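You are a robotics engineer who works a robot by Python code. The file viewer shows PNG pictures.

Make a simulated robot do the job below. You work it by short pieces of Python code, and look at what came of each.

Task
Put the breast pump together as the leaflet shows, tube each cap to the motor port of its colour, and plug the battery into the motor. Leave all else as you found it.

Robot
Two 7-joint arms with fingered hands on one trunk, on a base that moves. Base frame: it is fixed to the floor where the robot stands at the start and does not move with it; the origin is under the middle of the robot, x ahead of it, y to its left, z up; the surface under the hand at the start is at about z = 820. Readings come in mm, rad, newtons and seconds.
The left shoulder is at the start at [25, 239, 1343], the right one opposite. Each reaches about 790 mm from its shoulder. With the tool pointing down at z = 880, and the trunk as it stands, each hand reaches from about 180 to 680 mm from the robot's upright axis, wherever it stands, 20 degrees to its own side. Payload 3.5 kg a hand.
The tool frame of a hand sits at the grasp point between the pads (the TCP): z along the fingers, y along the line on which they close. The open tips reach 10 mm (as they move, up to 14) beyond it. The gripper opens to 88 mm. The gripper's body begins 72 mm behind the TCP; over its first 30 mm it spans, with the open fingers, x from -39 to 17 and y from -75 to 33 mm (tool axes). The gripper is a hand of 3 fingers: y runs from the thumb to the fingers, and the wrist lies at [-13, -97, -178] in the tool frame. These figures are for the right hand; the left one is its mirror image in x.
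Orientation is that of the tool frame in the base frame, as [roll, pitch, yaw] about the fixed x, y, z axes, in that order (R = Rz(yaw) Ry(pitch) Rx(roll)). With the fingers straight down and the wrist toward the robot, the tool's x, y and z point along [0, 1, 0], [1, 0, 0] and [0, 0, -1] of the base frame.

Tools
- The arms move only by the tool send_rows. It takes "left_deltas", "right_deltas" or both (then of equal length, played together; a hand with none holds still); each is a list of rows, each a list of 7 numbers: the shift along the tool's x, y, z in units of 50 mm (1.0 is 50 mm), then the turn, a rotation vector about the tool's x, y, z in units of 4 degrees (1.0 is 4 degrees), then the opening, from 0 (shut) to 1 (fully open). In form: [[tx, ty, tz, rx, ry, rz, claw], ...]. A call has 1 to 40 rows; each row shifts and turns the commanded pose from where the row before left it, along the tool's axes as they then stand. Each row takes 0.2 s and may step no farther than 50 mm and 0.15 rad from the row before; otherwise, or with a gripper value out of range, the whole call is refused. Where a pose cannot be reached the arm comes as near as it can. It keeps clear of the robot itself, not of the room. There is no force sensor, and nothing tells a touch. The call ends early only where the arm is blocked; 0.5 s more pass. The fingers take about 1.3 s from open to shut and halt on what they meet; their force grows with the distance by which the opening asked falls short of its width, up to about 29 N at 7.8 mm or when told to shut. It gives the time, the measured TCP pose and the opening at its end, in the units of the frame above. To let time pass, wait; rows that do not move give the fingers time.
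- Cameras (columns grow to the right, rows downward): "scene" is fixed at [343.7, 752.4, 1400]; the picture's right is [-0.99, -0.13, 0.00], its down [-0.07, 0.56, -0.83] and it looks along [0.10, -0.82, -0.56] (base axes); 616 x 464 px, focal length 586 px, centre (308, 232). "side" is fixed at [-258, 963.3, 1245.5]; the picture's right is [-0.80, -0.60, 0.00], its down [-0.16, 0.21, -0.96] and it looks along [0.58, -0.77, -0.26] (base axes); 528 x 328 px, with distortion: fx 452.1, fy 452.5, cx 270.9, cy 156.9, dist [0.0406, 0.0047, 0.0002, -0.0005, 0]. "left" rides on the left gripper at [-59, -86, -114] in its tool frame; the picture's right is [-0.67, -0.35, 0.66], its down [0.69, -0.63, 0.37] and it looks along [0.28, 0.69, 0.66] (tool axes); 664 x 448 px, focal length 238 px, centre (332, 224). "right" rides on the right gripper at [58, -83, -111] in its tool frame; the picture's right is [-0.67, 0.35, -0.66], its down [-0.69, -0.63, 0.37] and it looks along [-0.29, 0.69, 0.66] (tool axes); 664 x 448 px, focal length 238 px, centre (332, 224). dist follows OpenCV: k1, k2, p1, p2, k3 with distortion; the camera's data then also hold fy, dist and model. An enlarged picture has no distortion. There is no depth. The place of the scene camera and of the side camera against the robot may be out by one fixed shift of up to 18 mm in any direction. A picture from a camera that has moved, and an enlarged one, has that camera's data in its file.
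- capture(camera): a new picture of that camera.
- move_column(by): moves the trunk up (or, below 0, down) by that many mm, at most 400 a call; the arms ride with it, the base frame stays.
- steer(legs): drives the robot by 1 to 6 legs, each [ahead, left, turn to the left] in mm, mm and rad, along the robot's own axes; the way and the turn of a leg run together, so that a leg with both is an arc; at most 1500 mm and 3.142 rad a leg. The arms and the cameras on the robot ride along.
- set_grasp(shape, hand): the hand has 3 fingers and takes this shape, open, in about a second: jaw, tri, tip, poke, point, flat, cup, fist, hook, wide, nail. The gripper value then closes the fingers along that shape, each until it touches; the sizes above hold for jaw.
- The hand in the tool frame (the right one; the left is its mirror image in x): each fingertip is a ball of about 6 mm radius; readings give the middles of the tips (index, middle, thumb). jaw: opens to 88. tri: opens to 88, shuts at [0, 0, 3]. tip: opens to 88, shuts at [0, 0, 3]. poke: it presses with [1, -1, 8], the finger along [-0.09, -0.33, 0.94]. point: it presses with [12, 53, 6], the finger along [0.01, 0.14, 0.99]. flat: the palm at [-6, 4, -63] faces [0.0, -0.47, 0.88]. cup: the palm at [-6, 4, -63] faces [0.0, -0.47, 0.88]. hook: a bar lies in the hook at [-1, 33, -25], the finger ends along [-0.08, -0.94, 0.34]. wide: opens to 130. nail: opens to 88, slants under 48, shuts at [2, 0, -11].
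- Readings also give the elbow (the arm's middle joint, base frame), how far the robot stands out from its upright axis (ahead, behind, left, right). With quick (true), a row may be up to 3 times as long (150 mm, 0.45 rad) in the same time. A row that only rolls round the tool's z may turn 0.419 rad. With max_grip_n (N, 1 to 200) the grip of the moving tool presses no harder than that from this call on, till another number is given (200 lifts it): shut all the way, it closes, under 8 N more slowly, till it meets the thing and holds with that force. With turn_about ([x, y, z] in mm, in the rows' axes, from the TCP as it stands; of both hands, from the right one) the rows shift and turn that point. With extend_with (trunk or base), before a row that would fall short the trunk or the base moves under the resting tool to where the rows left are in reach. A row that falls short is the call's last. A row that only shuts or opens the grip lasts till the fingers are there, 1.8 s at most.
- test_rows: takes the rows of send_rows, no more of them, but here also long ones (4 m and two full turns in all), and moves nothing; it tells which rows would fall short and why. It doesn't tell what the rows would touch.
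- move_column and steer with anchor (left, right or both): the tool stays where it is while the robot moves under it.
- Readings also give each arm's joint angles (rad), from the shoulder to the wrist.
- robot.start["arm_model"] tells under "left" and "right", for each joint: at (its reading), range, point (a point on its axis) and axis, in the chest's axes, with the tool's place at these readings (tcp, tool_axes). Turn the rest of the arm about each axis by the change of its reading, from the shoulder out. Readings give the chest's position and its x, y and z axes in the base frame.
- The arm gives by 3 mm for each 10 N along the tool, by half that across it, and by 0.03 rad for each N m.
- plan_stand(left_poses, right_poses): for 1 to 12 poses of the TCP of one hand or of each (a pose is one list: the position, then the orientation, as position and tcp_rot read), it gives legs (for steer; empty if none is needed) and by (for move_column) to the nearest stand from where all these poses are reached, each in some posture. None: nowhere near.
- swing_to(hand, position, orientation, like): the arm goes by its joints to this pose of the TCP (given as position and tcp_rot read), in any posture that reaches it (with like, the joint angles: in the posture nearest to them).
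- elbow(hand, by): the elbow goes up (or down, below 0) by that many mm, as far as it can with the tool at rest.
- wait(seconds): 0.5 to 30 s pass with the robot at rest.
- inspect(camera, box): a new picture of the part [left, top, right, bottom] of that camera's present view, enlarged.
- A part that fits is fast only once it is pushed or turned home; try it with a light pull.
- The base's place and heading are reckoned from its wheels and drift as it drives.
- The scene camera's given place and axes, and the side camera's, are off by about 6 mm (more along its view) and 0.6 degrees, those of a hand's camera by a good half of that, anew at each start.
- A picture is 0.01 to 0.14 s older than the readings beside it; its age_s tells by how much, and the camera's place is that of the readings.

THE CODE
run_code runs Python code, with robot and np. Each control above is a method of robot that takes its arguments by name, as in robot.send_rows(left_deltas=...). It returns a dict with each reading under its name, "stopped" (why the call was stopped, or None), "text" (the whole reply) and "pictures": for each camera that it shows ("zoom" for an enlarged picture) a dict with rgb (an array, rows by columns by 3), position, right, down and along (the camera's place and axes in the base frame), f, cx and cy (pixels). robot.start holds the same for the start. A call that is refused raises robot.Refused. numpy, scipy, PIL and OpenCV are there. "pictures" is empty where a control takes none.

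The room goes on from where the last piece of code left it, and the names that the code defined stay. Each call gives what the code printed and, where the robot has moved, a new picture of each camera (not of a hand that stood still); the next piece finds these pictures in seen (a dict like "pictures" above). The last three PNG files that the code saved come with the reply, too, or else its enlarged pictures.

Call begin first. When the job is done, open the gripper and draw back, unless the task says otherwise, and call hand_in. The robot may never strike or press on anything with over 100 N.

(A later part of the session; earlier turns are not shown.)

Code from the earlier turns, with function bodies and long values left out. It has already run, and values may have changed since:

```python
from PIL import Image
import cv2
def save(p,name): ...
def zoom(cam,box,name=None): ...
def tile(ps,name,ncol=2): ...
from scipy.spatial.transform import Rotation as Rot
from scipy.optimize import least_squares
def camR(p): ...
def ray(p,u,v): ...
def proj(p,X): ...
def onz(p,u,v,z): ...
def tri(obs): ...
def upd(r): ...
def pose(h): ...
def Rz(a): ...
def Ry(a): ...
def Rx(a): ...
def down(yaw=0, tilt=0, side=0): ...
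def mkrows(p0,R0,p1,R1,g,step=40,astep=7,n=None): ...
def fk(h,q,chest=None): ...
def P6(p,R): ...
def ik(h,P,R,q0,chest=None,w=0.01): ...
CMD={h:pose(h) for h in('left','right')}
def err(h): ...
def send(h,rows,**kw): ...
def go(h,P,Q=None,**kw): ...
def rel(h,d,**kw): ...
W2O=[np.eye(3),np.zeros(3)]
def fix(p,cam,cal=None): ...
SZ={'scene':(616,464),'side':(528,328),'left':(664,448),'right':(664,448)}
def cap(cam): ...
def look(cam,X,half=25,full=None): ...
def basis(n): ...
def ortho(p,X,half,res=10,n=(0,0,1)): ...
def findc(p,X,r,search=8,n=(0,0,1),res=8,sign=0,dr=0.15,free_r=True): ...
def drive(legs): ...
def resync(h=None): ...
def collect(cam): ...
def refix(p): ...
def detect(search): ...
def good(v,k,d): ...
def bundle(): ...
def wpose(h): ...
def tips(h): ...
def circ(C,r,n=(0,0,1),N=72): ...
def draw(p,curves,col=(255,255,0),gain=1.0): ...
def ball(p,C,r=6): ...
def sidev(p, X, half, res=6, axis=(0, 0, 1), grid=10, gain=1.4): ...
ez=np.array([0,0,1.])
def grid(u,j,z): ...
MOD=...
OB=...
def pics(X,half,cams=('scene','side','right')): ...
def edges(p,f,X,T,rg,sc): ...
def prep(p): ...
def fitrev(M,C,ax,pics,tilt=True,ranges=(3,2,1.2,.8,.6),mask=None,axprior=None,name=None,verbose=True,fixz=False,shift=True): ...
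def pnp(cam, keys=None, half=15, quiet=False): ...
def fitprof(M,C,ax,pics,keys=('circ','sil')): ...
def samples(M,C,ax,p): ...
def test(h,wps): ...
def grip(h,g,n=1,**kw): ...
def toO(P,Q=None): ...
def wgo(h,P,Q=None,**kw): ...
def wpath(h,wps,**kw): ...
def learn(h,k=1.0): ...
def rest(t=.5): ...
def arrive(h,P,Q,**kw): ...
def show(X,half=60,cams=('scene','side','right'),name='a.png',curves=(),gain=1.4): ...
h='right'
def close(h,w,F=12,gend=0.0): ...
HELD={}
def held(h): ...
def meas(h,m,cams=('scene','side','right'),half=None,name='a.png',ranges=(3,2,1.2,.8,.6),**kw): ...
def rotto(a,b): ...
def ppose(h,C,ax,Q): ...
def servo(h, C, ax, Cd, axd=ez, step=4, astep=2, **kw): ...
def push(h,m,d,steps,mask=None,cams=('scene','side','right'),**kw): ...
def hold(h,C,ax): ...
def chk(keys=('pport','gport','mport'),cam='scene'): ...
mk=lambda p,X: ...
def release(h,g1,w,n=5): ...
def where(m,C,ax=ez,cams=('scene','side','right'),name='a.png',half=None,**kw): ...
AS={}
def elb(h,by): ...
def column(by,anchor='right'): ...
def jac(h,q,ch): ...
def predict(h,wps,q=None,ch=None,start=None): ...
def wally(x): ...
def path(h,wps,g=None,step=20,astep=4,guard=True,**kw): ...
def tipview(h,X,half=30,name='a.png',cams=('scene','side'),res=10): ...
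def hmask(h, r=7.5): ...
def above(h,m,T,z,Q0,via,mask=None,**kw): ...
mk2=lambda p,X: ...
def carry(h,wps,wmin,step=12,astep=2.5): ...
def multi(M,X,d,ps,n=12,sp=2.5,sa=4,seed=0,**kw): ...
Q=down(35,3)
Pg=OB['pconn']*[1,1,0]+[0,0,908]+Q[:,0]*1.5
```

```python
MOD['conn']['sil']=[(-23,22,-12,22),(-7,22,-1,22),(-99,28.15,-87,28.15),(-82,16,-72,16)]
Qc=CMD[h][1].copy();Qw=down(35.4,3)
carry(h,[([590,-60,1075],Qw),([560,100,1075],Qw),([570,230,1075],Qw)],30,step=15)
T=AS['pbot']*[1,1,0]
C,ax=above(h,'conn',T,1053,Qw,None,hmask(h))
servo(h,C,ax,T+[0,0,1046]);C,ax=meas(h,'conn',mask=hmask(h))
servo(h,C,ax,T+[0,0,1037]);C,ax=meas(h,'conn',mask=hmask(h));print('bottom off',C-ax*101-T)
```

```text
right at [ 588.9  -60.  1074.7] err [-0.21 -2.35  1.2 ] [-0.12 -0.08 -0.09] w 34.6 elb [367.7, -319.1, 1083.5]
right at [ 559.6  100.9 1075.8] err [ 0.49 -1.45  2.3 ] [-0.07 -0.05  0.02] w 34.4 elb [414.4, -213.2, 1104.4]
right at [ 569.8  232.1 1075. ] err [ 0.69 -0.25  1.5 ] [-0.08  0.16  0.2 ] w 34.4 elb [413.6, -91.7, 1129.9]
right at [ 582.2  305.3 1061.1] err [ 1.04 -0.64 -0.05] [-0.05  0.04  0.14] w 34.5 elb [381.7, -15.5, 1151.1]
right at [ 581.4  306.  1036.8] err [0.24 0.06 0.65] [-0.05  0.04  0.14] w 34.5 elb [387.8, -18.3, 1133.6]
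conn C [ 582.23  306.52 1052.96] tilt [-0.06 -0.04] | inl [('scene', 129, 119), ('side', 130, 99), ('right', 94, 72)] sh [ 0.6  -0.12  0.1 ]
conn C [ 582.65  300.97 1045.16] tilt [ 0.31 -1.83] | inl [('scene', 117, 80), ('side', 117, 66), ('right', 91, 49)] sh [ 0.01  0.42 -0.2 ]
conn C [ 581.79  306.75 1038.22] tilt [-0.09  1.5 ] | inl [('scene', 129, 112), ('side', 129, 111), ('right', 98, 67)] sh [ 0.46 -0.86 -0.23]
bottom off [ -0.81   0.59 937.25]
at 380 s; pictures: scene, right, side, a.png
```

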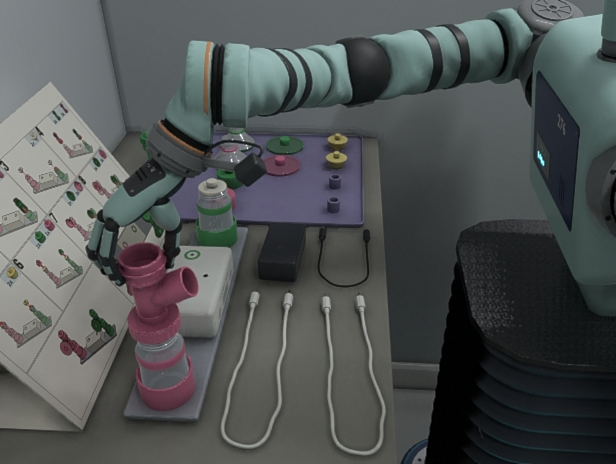

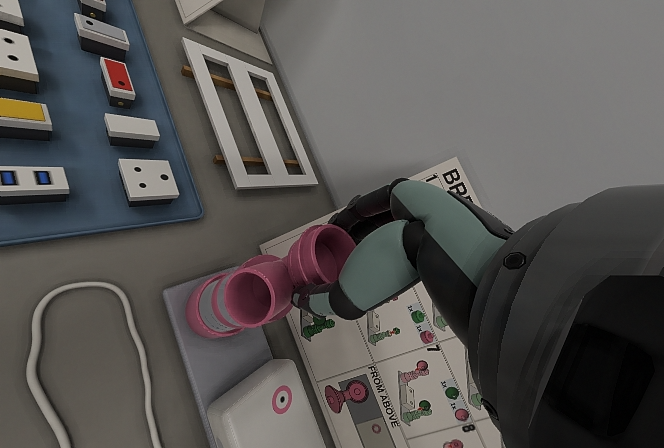

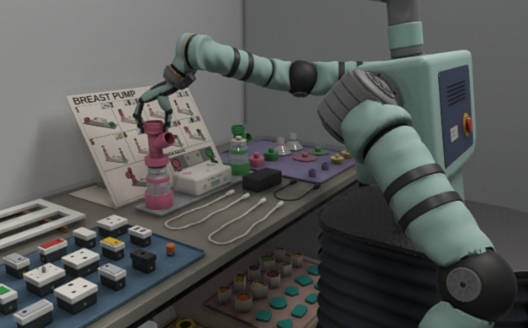

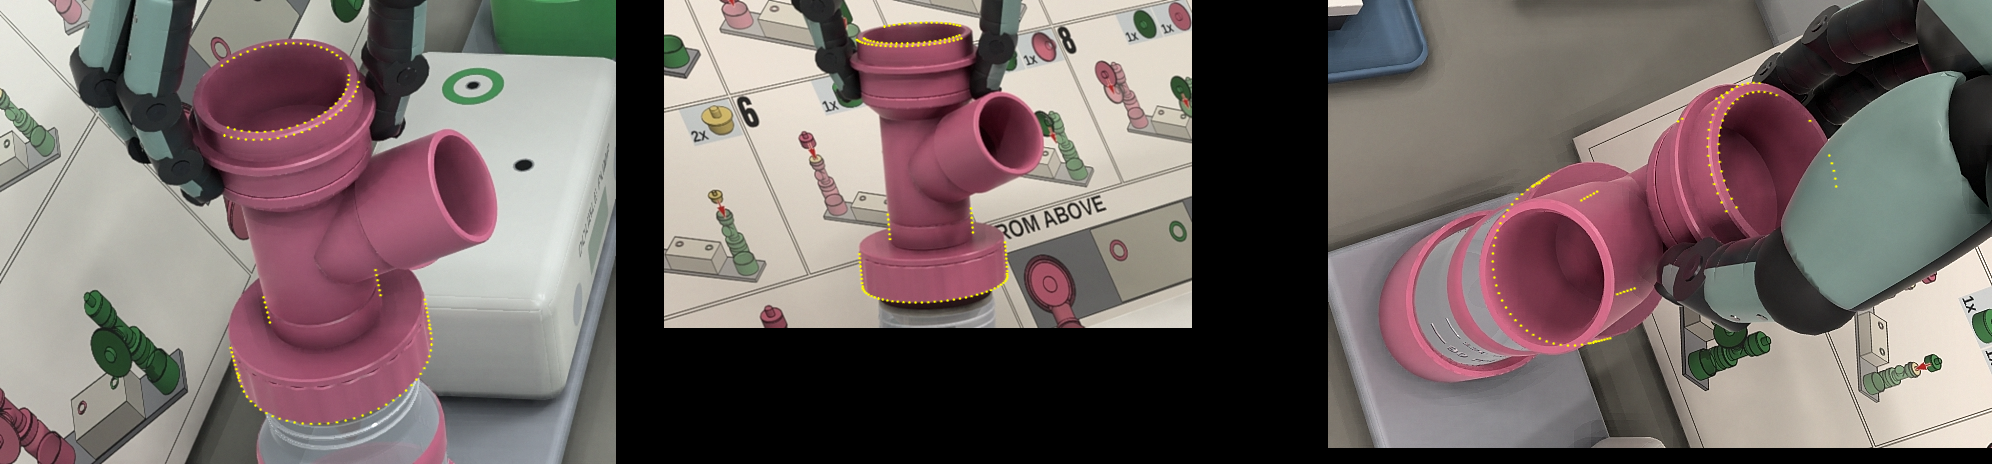

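```python
def score(M,C,ax,ps,F,mask):
    s=0;N=0
    for p,f in zip(ps,F):
        L,T_=samples(M,C,ax,p)
        if mask and len(L): m=mask(p,C+L);L,T_=L[m],T_[m]
        if len(L)<2: continue
        sc=p['f']/((C-p['position'])@p['along']);ok,nn,e,w=edges(p,f,C+L,T_,.6,sc)
        r=((e-proj(p,C+L))*nn).sum(1)/sc;s+=(ok*w*np.exp(-(r/.25)**2)).sum();N+=len(L)
    return s,N
def multi(M,X,d,ps,n=5,sp=1.2,sa=1.2,seed=0,verbose=True,name='',ranges=(2.5,1.5,1,.6),**kw):
    rng=np.random.default_rng(seed);best=None;ps=[p for p in ps if p is not None];F=[prep(p) for p in ps];X=np.array(X,float);d=np.array(d,float)
    for i in range(n):
        X0=X+(rng.normal(size=3)*sp*([1,1,0] if kw.get('fixz') else 1) if i else 0);d0=d+(rng.normal(size=3)*np.radians(sa) if i and kw.get('tilt',True) else 0)
        C,ax,vis=fitrev(M,X0,d0,ps,verbose=False,ranges=ranges,**kw);s,N=score(M,C,ax,fitrev.pics,F,kw.get('mask'))
        if best is None or s>best[0]: best=(s,C,ax,vis,N)
    multi.s=(best[0],best[4])
    if verbose: print(name,'score %.0f/%d'%(best[0],best[4]),'C',best[1],'ax',np.degrees(np.arcsin(best[2])))
    return best[1:4]
def where(m,C,ax=ez,cams=('scene','side','right'),name='a.png',half=None,**kw):
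    M=MOD[m];L=M['prof'][0][0]+M['prof'][-1][0];half=half or max(abs(M['prof'][0][0]-M['prof'][-1][0])/2+12,max(r for _,r in M['prof'])+8)
    C,ax,vis=multi(M,C,ax,pics(np.array(C)+np.array(ax)*L/2,half,cams),name=m,**kw);tile(vis,name,len(vis) if len(vis)<4 else 2);return C,ax
def meas(h,m,**kw):
    C,ax=where(m,*held(h),**kw);hold(h,C,ax);return C,ax
C,ax=meas(h,'conn',mask=hmask(h))
servo(h,C,ax,T+[0,0,1035]);C,ax=meas(h,'conn',mask=hmask(h));print('bottom off',C-ax*101-T)
Pm=C+Rz(3.86)@np.array([-47.05,0,-34.3]);d=Rz(3.86)@np.array([-np.cos(np.radians(25)),0,np.sin(np.radians(25))])
def portfit(C,az=3.86,**kw):
    Pm=C+Rz(az)@np.array([-47.05,0,-34.3]);d=Rz(az)@np.array([-np.cos(np.radians(25)),0,np.sin(np.radians(25))])
    X,a=where('port',Pm,d,name='b.png',half=26,**kw);v=C-X;print('  port az by place %.1f by axis %.1f'%(np.degrees(np.arctan2(v[1],v[0])),np.degrees(np.arctan2(-a[1],-a[0]))),'r',np.hypot(*v[:2]).round(1),'dz',-v[2].round(1));return X,a
portfit(C);
```

```text
conn score 257/379 C [ 581.78  306.76 1038.24] ax [-0.09  1.52 88.47]
conn score 251/379 C [ 582.96  303.47 1034.03] ax [-0.24  0.3  89.62]
bottom off [  0.62  -0.58 933.03]
port score 264/354 C [536.19 299.25 999.85] ax [-64.47  -4.54  25.06]
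  port az by place 5.2 by axis 5.0 r 47.0 dz -34.2
at 381 s; pictures: scene, right, side, a.png, b.png
```

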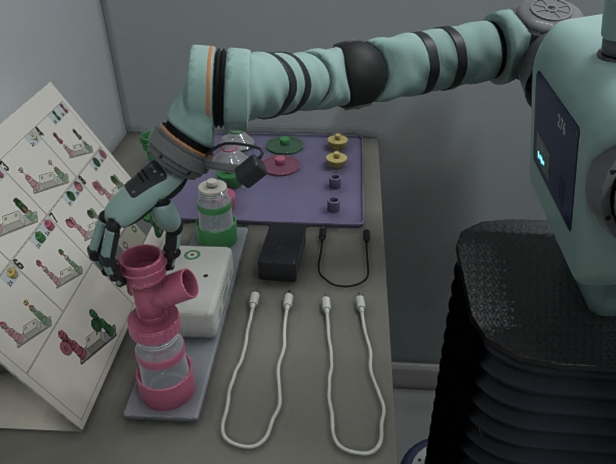

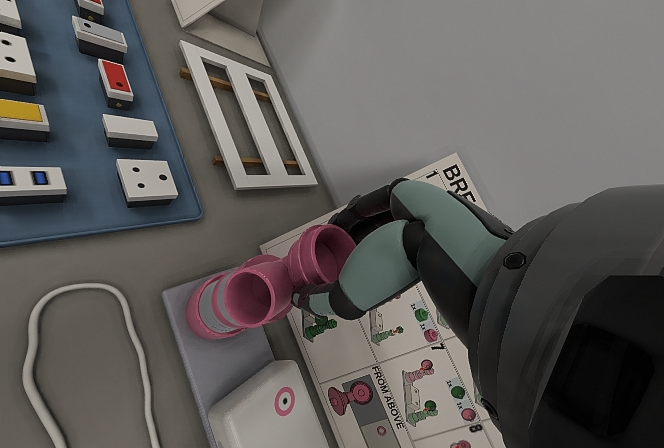

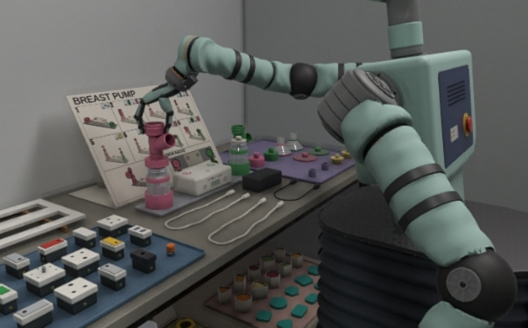

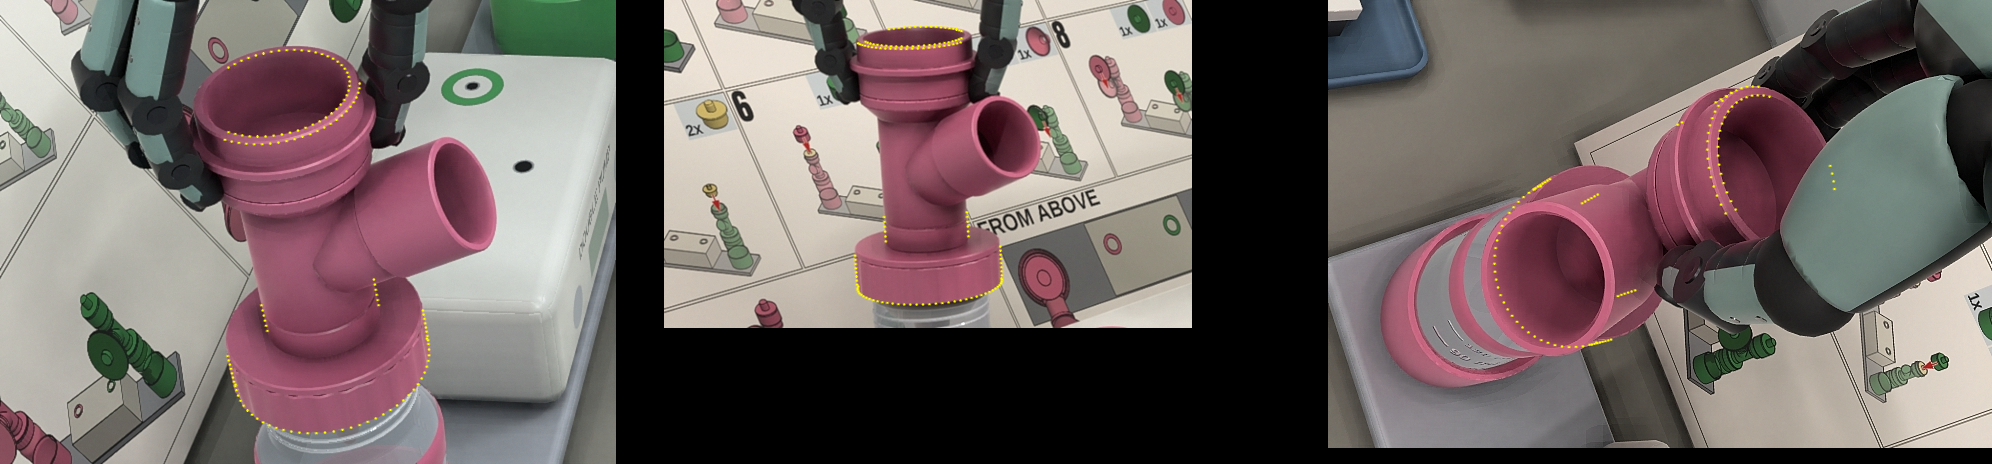

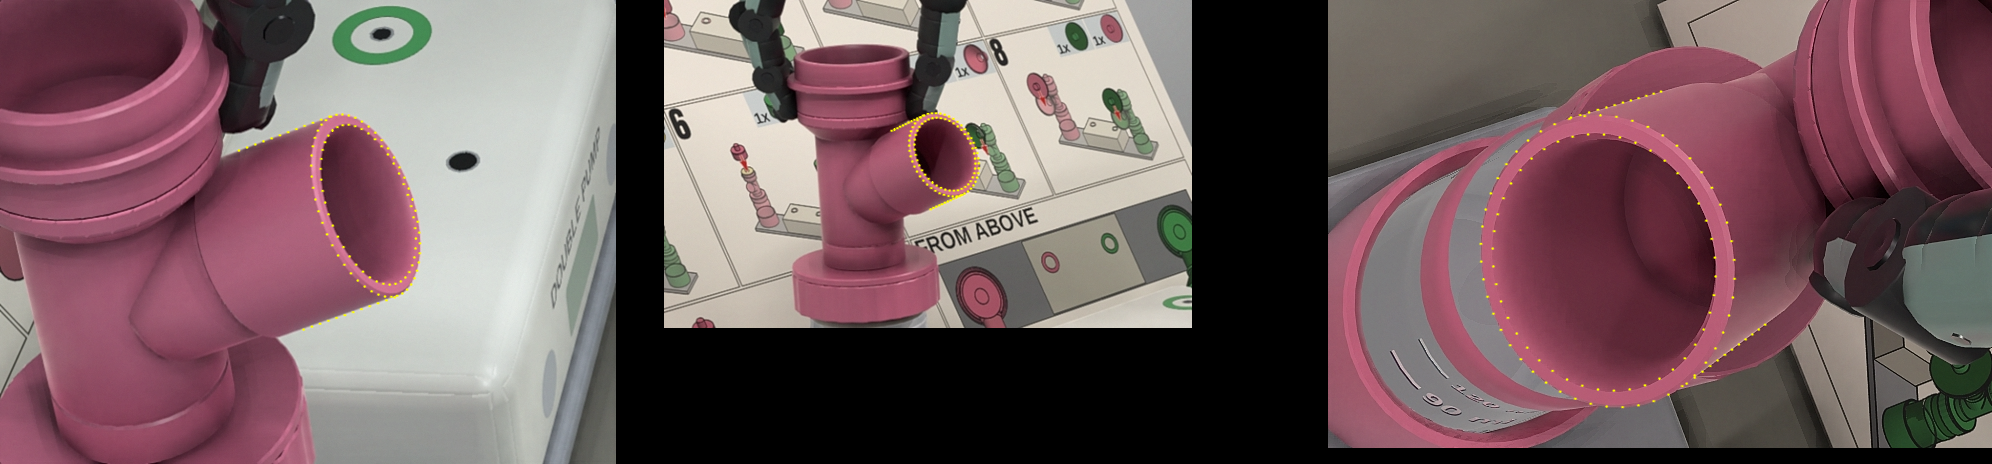

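```python
def twist(h,deg,C,axis=ez,**kw):
    D=Rot.from_rotvec(np.array(axis)*np.radians(deg)).as_matrix();p,R=wpose(h);dp=(C+D@(p-C))-p;O=W2O[0]
    P,Q=CMD[h];go(h,P+O.T@dp,O.T@D@O@Q,quiet=True,**kw);rest()
twist(h,-1.2,C)
C,ax=meas(h,'conn',mask=hmask(h))
servo(h,C,ax,T+[0,0,1033]);C,ax=meas(h,'conn',mask=hmask(h));print('bottom off',C-ax*101-T);learn(h,.7)
C,ax=push(h,'conn',-ez,[3,3,3,2,2,2],mask=hmask(h),n=3)
```

```text
conn score 257/381 C [ 583.37  303.53 1035.03] ax [-0.21  0.3  89.64]
conn score 251/383 C [ 582.85  301.99 1033.33] ax [ 0.04 -0.63 89.37]
bottom off [  0.03  -0.41 932.33]
  step 3 C [ 582.03  302.72 1029.42] ax [-1.02 -0.36 88.92] lag -0.8 w 34.1
  step 3 C [ 582.66  302.82 1027.24] ax [-0.67 -0.34 89.25] lag 1.1 w 34.4
  step 3 C [ 582.89  302.4  1024.25] ax [-0.57 -0.2  89.39] lag 0.5 w 34.5
  step 2 C [ 581.97  302.57 1024.25] ax [-0.87 -0.05 89.13] lag 2.6 w 34.3
  step 2 C [ 581.7   301.9  1024.24] ax [-0.93 -0.22 89.04] lag 3.1 w 34.8
  step 2 C [ 581.37  301.93 1024.17] ax [-0.98 -0.2  89.  ] lag 4.7 w 34.9
at 390 s; pictures: scene, right, side, a.png
```

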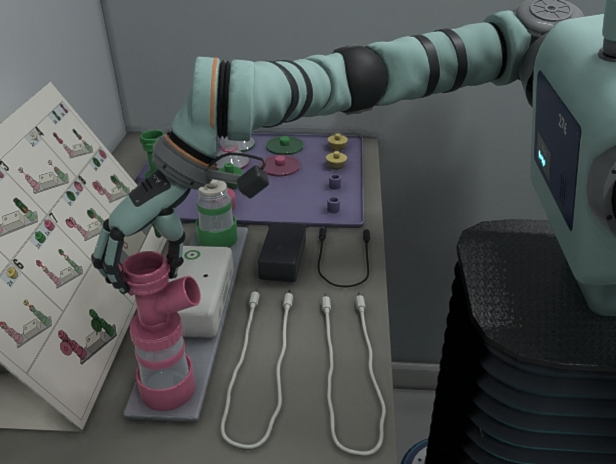

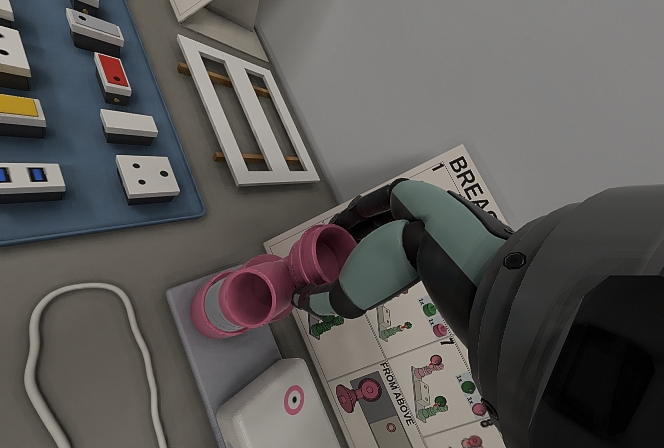

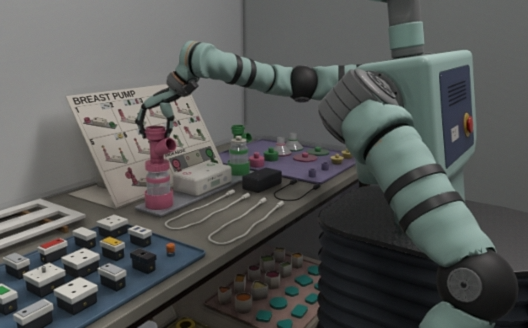

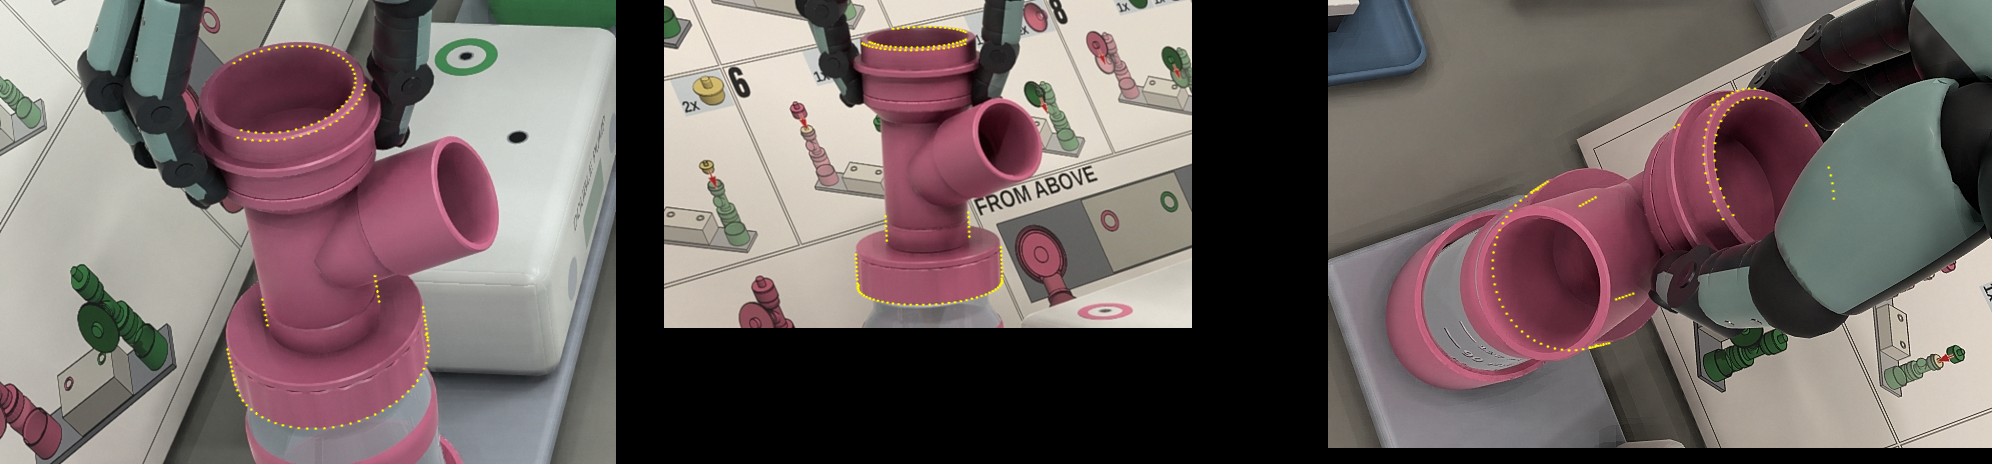

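```python
C,ax=push(h,'conn',ez,[6,2,2.5],mask=hmask(h),n=3)
mk3=lambda p,X:(X[:,2]>875)&(X[:,2]<915)
B,_=where('bot',AS['pbot']+[0,0,2],mask=mk3,name='b.png',cams=('scene','side'),sp=2)
```

```text
step 6 C [ 582.19  302.81 1024.31] ax [-0.67  0.05 89.33] lag 0.4 w 34.9
  step 2 C [ 581.82  302.95 1025.49] ax [-0.81 -0.38 89.1 ] lag 0.2 w 34.8
  step 2.5 C [ 582.93  301.86 1028.59] ax [-0.45 -0.75 89.13] lag 1.2 w 34.2
bot score 93/237 C [583.78 303.11 933.38] ax [-0.2  -0.1  89.78]
at 394 s; pictures: scene, right, side, a.png, b.png
```

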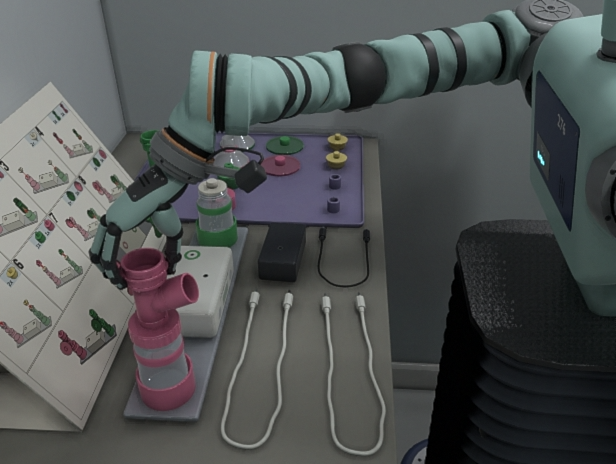

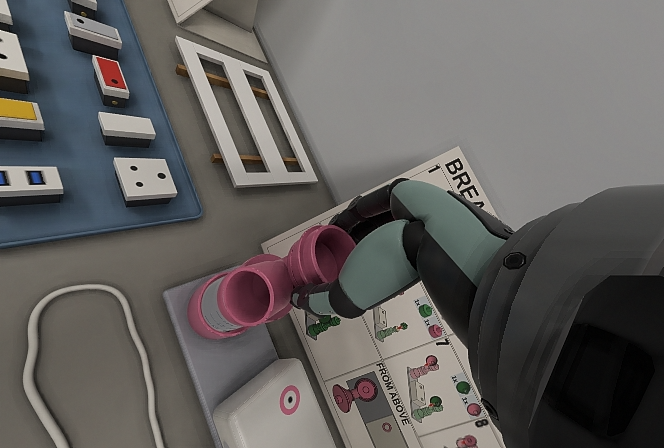

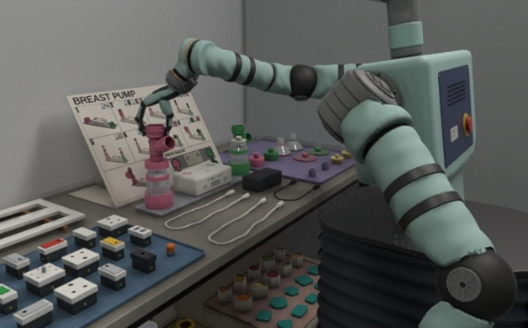

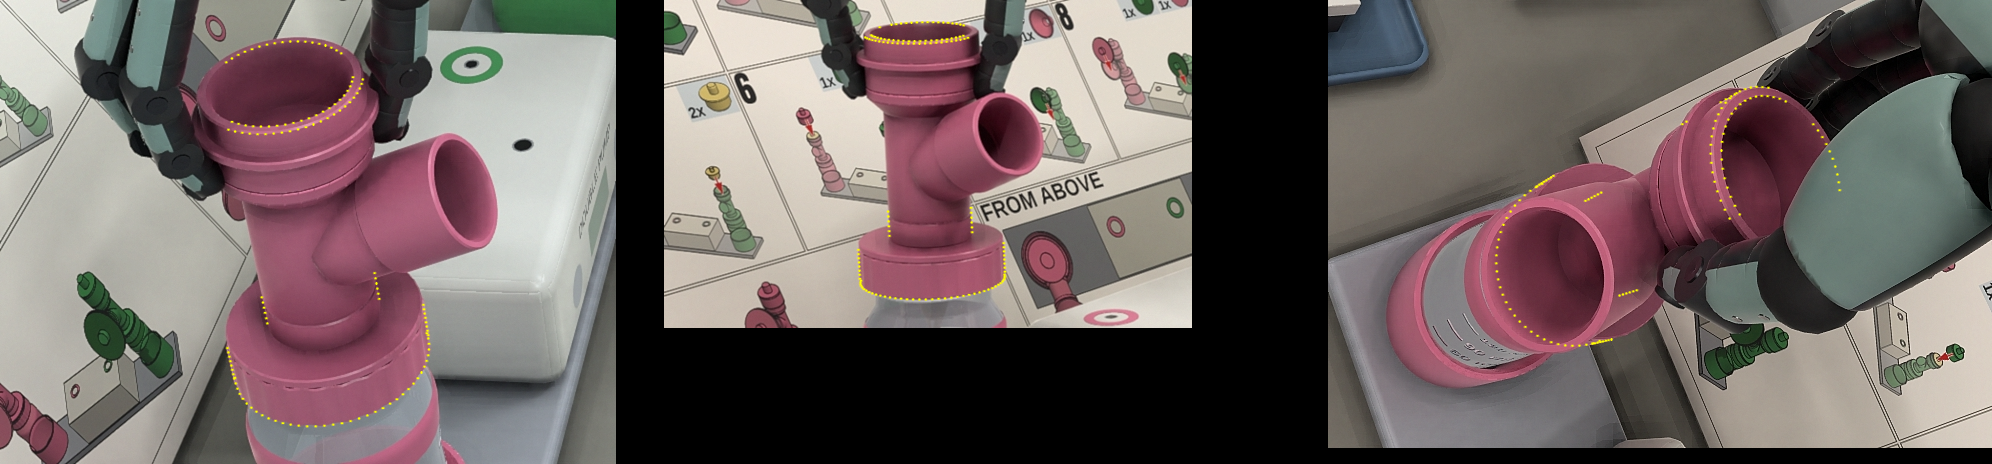

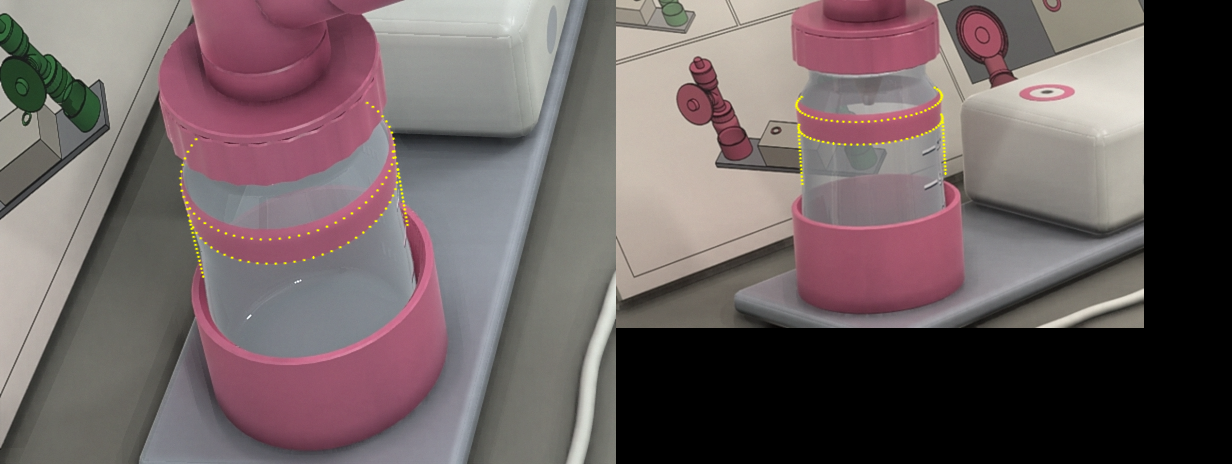

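```python
T=OB['pcup']*[1,1,0]
servo(h,C,ax,T+[0,0,1026]);C,ax=meas(h,'conn',mask=hmask(h))
servo(h,C,ax,T+[0,0,1023.5]);C,ax=meas(h,'conn',mask=hmask(h))
release(h,.72,42,8)
rel(h,[0,0,35],step=4);rel(h,[0,0,30],step=10);rest()
AS['pconn'],ax=where('conn',C);portfit(AS['pconn'])
AS['pbot'],_=where('bot',T+[0,0,929],mask=mk3,name='c.png',cams=('scene','side'))
```

```text
conn score 246/378 C [ 583.38  303.71 1025.52] ax [ 0.25 -0.2  89.68]
conn score 247/377 C [ 582.53  303.51 1024.13] ax [ 0.12 -0.12 89.83]
right open 65.1
right at [ 581.4  303.7 1042.5] err [-0.54  0.22  0.92] [-0.19  0.26  0.29] w 65.4 elb [383.8, -11.3, 1138.7]
right at [ 580.8  302.4 1072.5] err [-1.14 -1.08  0.92] [-0.19  0.26  0.29] w 65.4 elb [380.6, -8.6, 1158.8]
conn score 385/557 C [ 581.67  304.09 1024.15] ax [-0.12  0.14 89.82]
port score 258/354 C [534.79 300.61 990.04] ax [-64.47  -4.    25.16]
  port az by place 4.2 by axis 4.4 r 47.0 dz -34.1
bot score 98/228 C [581.78 304.11 929.08] ax [-0.2   0.83 89.15]
at 402 s; pictures: scene, right, side, a.png, b.png, c.png
```

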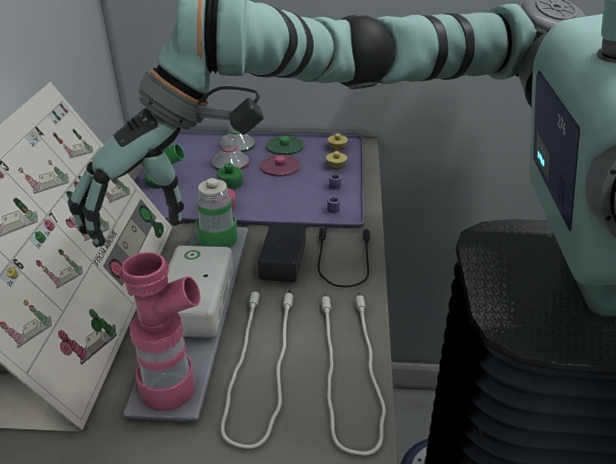

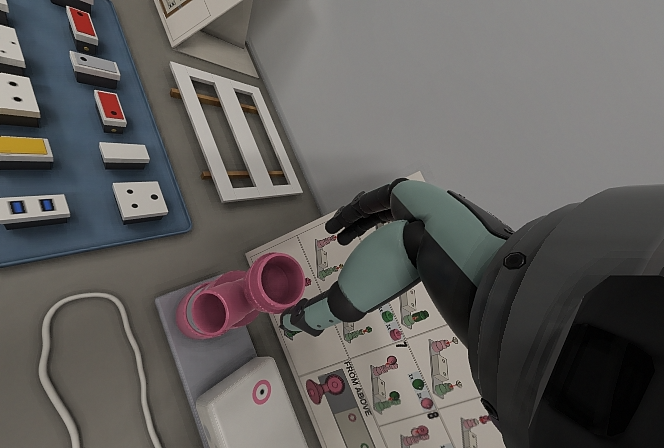

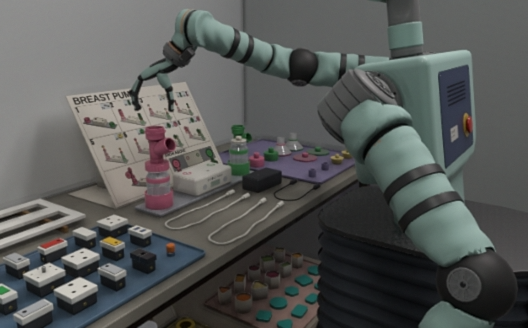

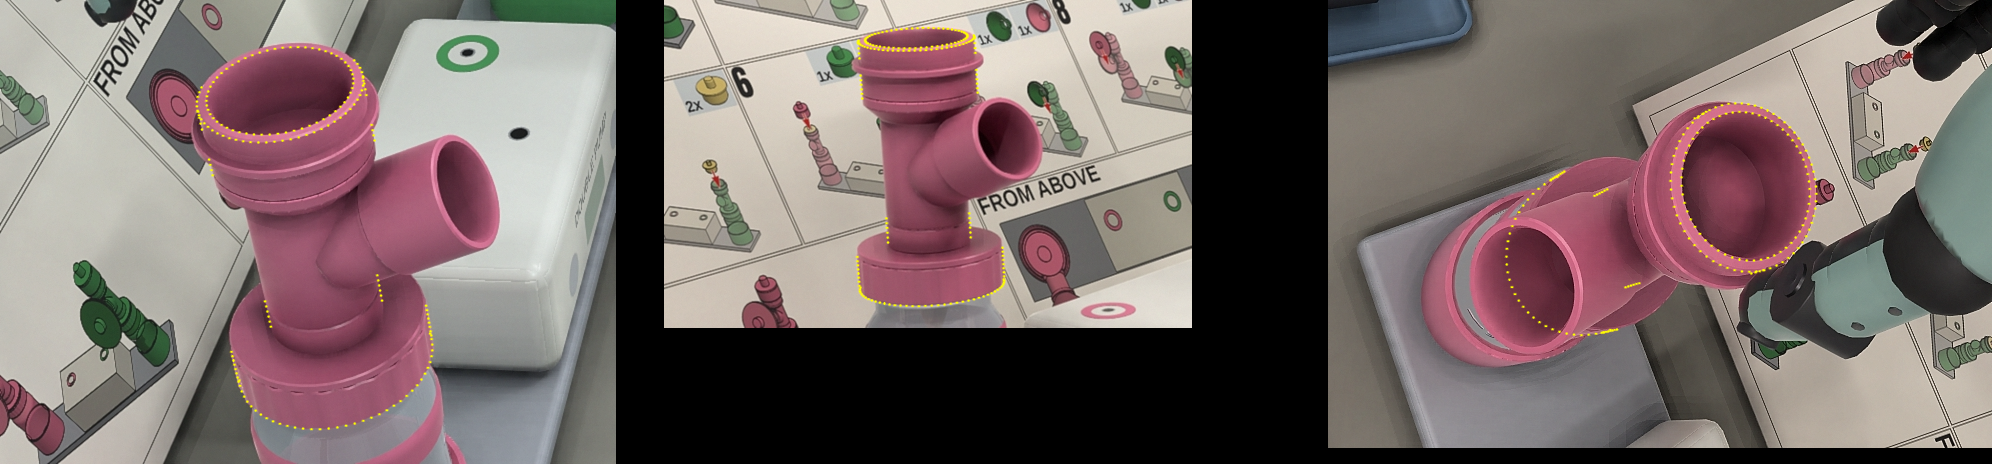

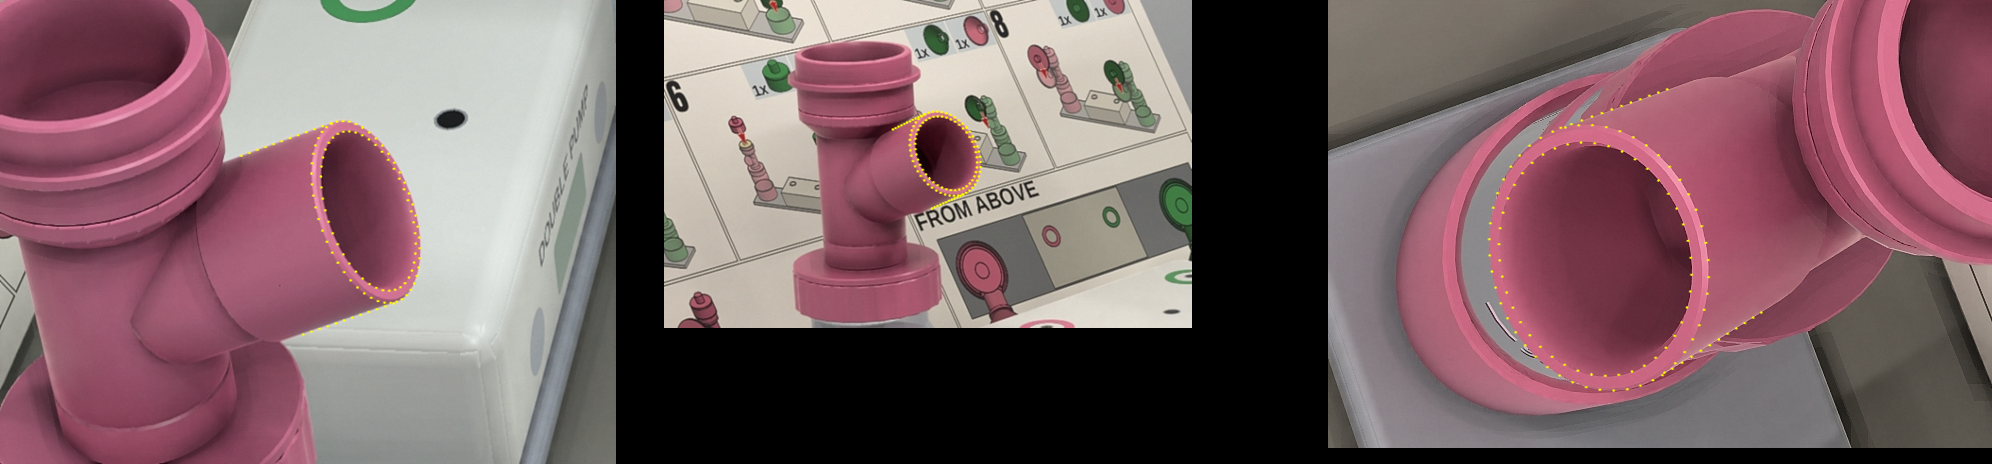

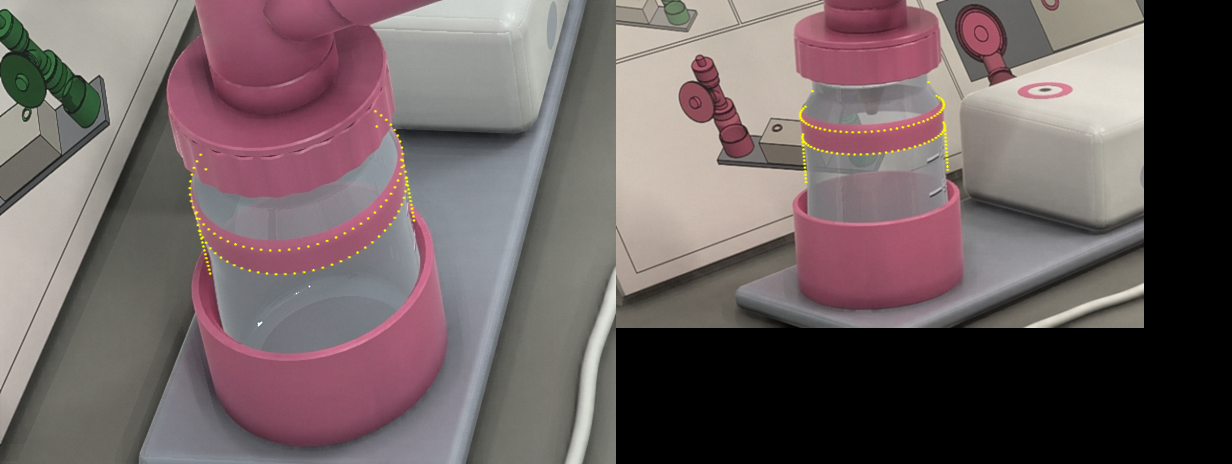

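```python
f=cap('scene');g=cap('side')
ims=[];ZS={}
for nme,(cam,u,v) in dict(bl=('scene',82,428),br=('scene',172,226),tr=('scene',51,82),bl2=('side',116,207),tr2=('side',186,82),tl2=('side',67,96)).items():
    W,H=SZ[cam];b=[u-W//12,v-H//12,u+W//12,v+H//12]
    if b[0]<0: b[2]-=b[0];b[0]=0
    if b[3]>H: b[1]-=b[3]-H;b[3]=H
    p=fix(robot.inspect(camera=cam,box=b)['pictures']['zoom'],cam);ZS[nme]=p;ims.append(p)
tile(ims,'a.png',3)
```

```text
at 402 s; pictures: a.png
```

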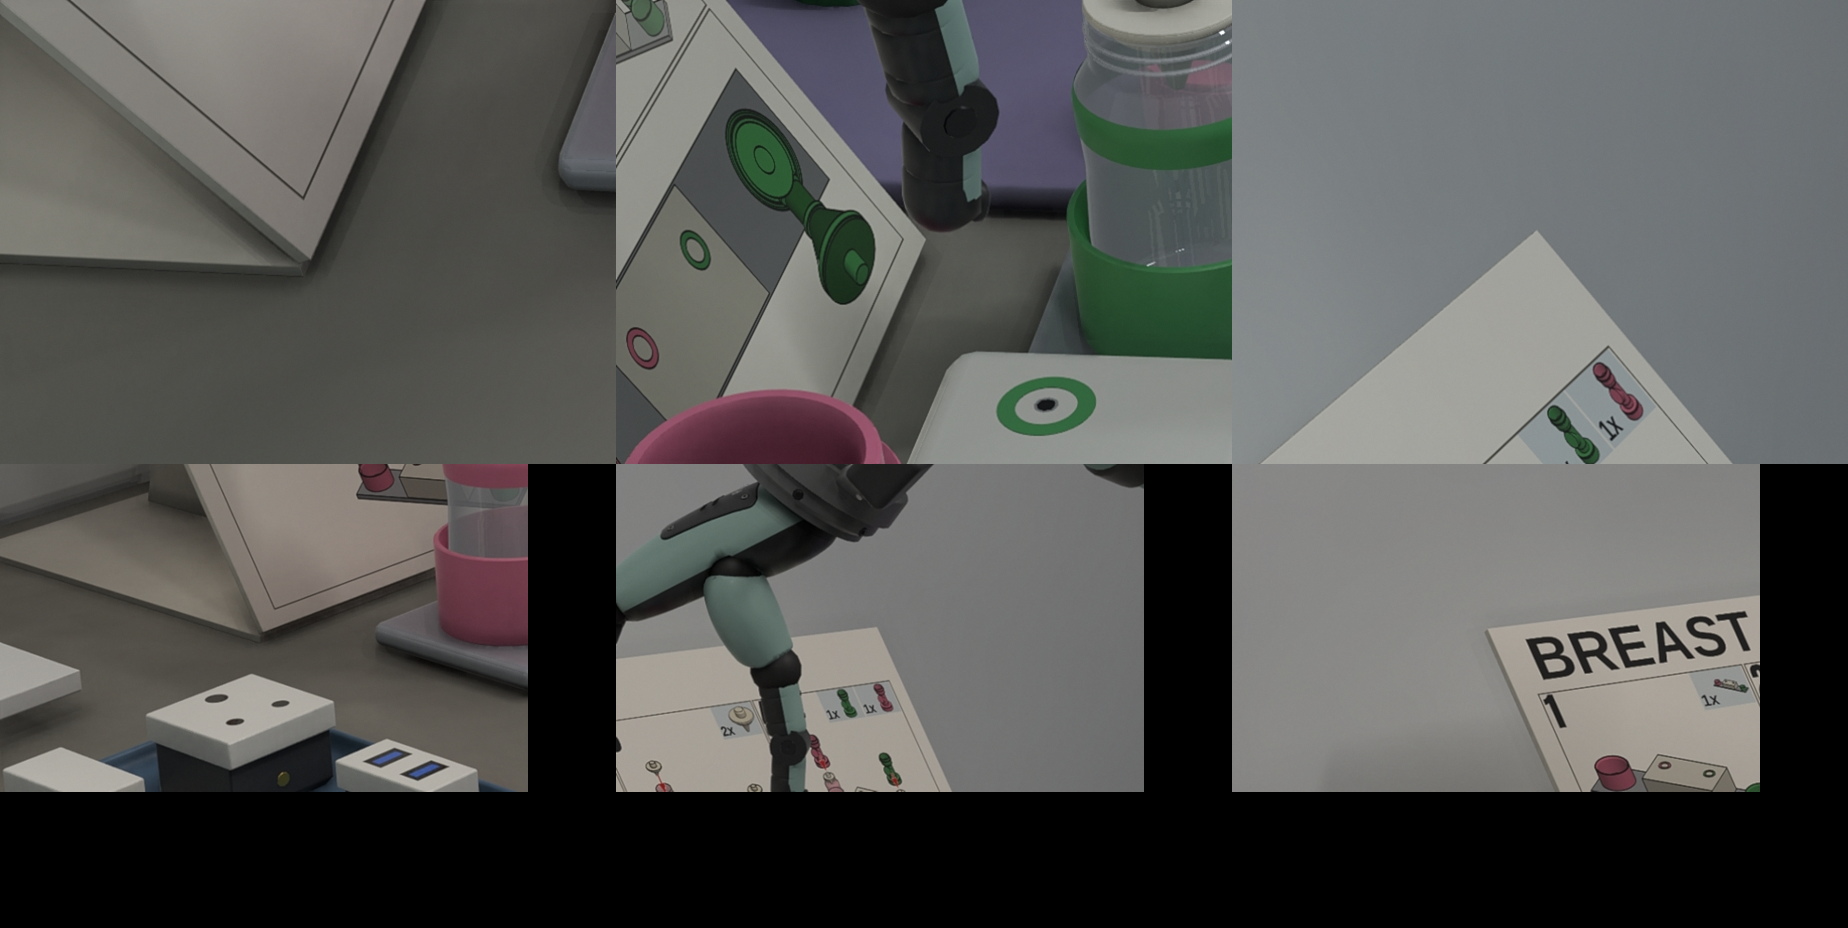

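```python
ob=[('bl',(0,0),(308.5,262)),('br',(1,0),(926.5-616,241)),('tr',(1,1),(1537-1232,230.5)),('bl2',(0,0),(264,630-464)),('tr2',(1,1),(877.5-616,627.5-464)),('tl2',(0,1),(1490.5-1232,629.5-464))]
def lf(x):
    a=Rz(x[3])@[0,-1.,0];b=Rz(x[3])@[np.sin(np.radians(x[4])),0,np.cos(np.radians(x[4]))];return x[:3],a,b
def fn(x):
    o,a,b=lf(x);return np.concatenate([proj(ZS[k],o+a*x[5]*s+b*x[6]*t)-uv for k,(s,t),uv in ob])
s=least_squares(fn,[669,362,824,4,30,420,297]);print(s.x,s.fun);LO,LA,LB=lf(s.x);LN=np.cross(LA,LB)
def sheet(p,u0,v0,w,hh,res):
    gu=u0+np.arange(int(w*res))/res;gv=v0+hh-np.arange(int(hh*res))/res
    P=LO+gu[None,:,None]*LA+gv[:,None,None]*LB;uv=(proj(p,P)-.5).astype(np.float32)
    return cv2.remap(np.asarray(p['rgb']).astype(np.uint8),uv[...,0],uv[...,1],cv2.INTER_CUBIC)
p=look('scene',LO+LA*135+LB*55,45);im=sheet(p,75,5,120,95,12)
Image.fromarray(np.clip(im*1.5,0,255).astype(np.uint8)).save('a.png')
```

```text
[665.53 368.49 824.04   4.19  29.9  419.68 300.03] [ 0.72 -1.95 -0.71  0.19  1.11  0.38 -1.26  2.44 -0.25  0.13 -2.59 -0.86]
at 402 s; pictures: a.png
```

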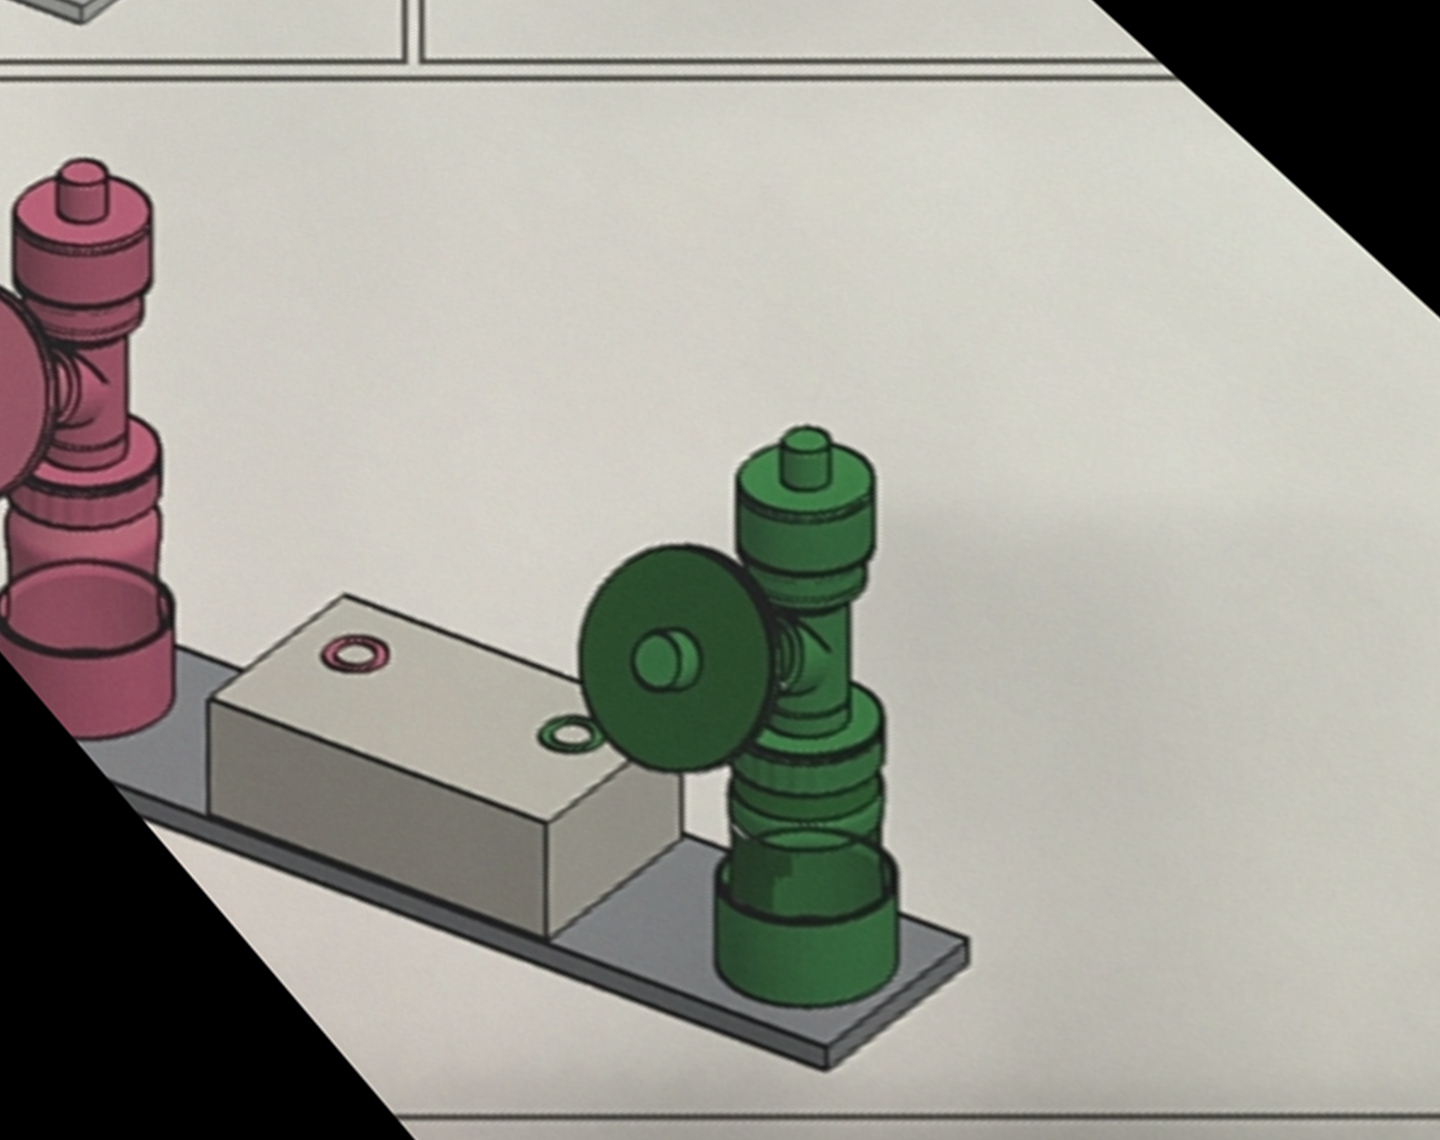

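```python
Q=down(45,0);Pg=AS['pconn']+[0,0,-16]+Q[:,0]*1.5
for yw in(60,45,20,0,-20,-40,-55): print(yw,test('right',[(Pg+[0,0,50],down(yw,0)),(Pg,down(yw,0))])[:110])
arrive(h,Pg+[0,0,45],Q,step=8)
arrive(h,Pg,Q,step=5)
close(h,45,28);rest();hold(h,AS['pconn'],ez)
C,ax=meas(h,'conn',mask=hmask(h));learn(h)
C,ax=push(h,'conn',-ez,[4,4,3,-9],mask=hmask(h),n=3)
```

```text
60 every row is in reach
45 every row is in reach
20 every row is in reach
0 right hand would fall short: row 4, 5 (row 4: the arm would meet the robot's body; short by 3.0 mm and 0.122 r
-20 right hand would fall short: row 4, 5, 6, 7 (row 4: the arm would meet the robot's body; short by 2.0 mm and 0
-40 right hand would fall short: row 4, 5, 6, 7, 8, 9, 10 (row 4: the arm would meet the robot's body; short by 1.
-55 right hand would fall short: row 4, 5, 6, 7, 8, 9, 10, 11, 12 (row 4: the arm would meet the robot's body; sho
right arrived [ 580.9  304.6 1051.2] off [ 0.29 -0.55 -1.95] [0.02 0.15 0.16] elb [382.0, -11.5, 1145.8]
right arrived [ 582.4  305.7 1008.2] off [1.79 0.55 0.05] [ 0.02  0.06 -0.47] elb [385.6, -13.1, 1118.3]
right closed 33.1 [[4.7, 25.2, 2.5], [-9.8, 25.1, 3.6], [-0.6, -23.3, 2.3]]
conn score 252/379 C [ 584.39  305.64 1024.57] ax [ 0.73  0.76 88.95]
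  step 4 C [ 583.95  305.03 1024.3 ] ax [ 0.42  0.69 89.19] lag 3.0 w 32.6
  step 4 C [ 582.66  305.1  1024.03] ax [-0.03  0.71 89.29] lag 5.7 w 33.3
  step 3 C [ 582.58  304.96 1023.92] ax [-0.05  0.67 89.33] lag 8.2 w 33.5
  step -9 C [ 582.98  305.19 1024.24] ax [ 0.2   0.57 89.39] lag 0.4 w 33.1
at 417 s; pictures: scene, right, side, a.png
```

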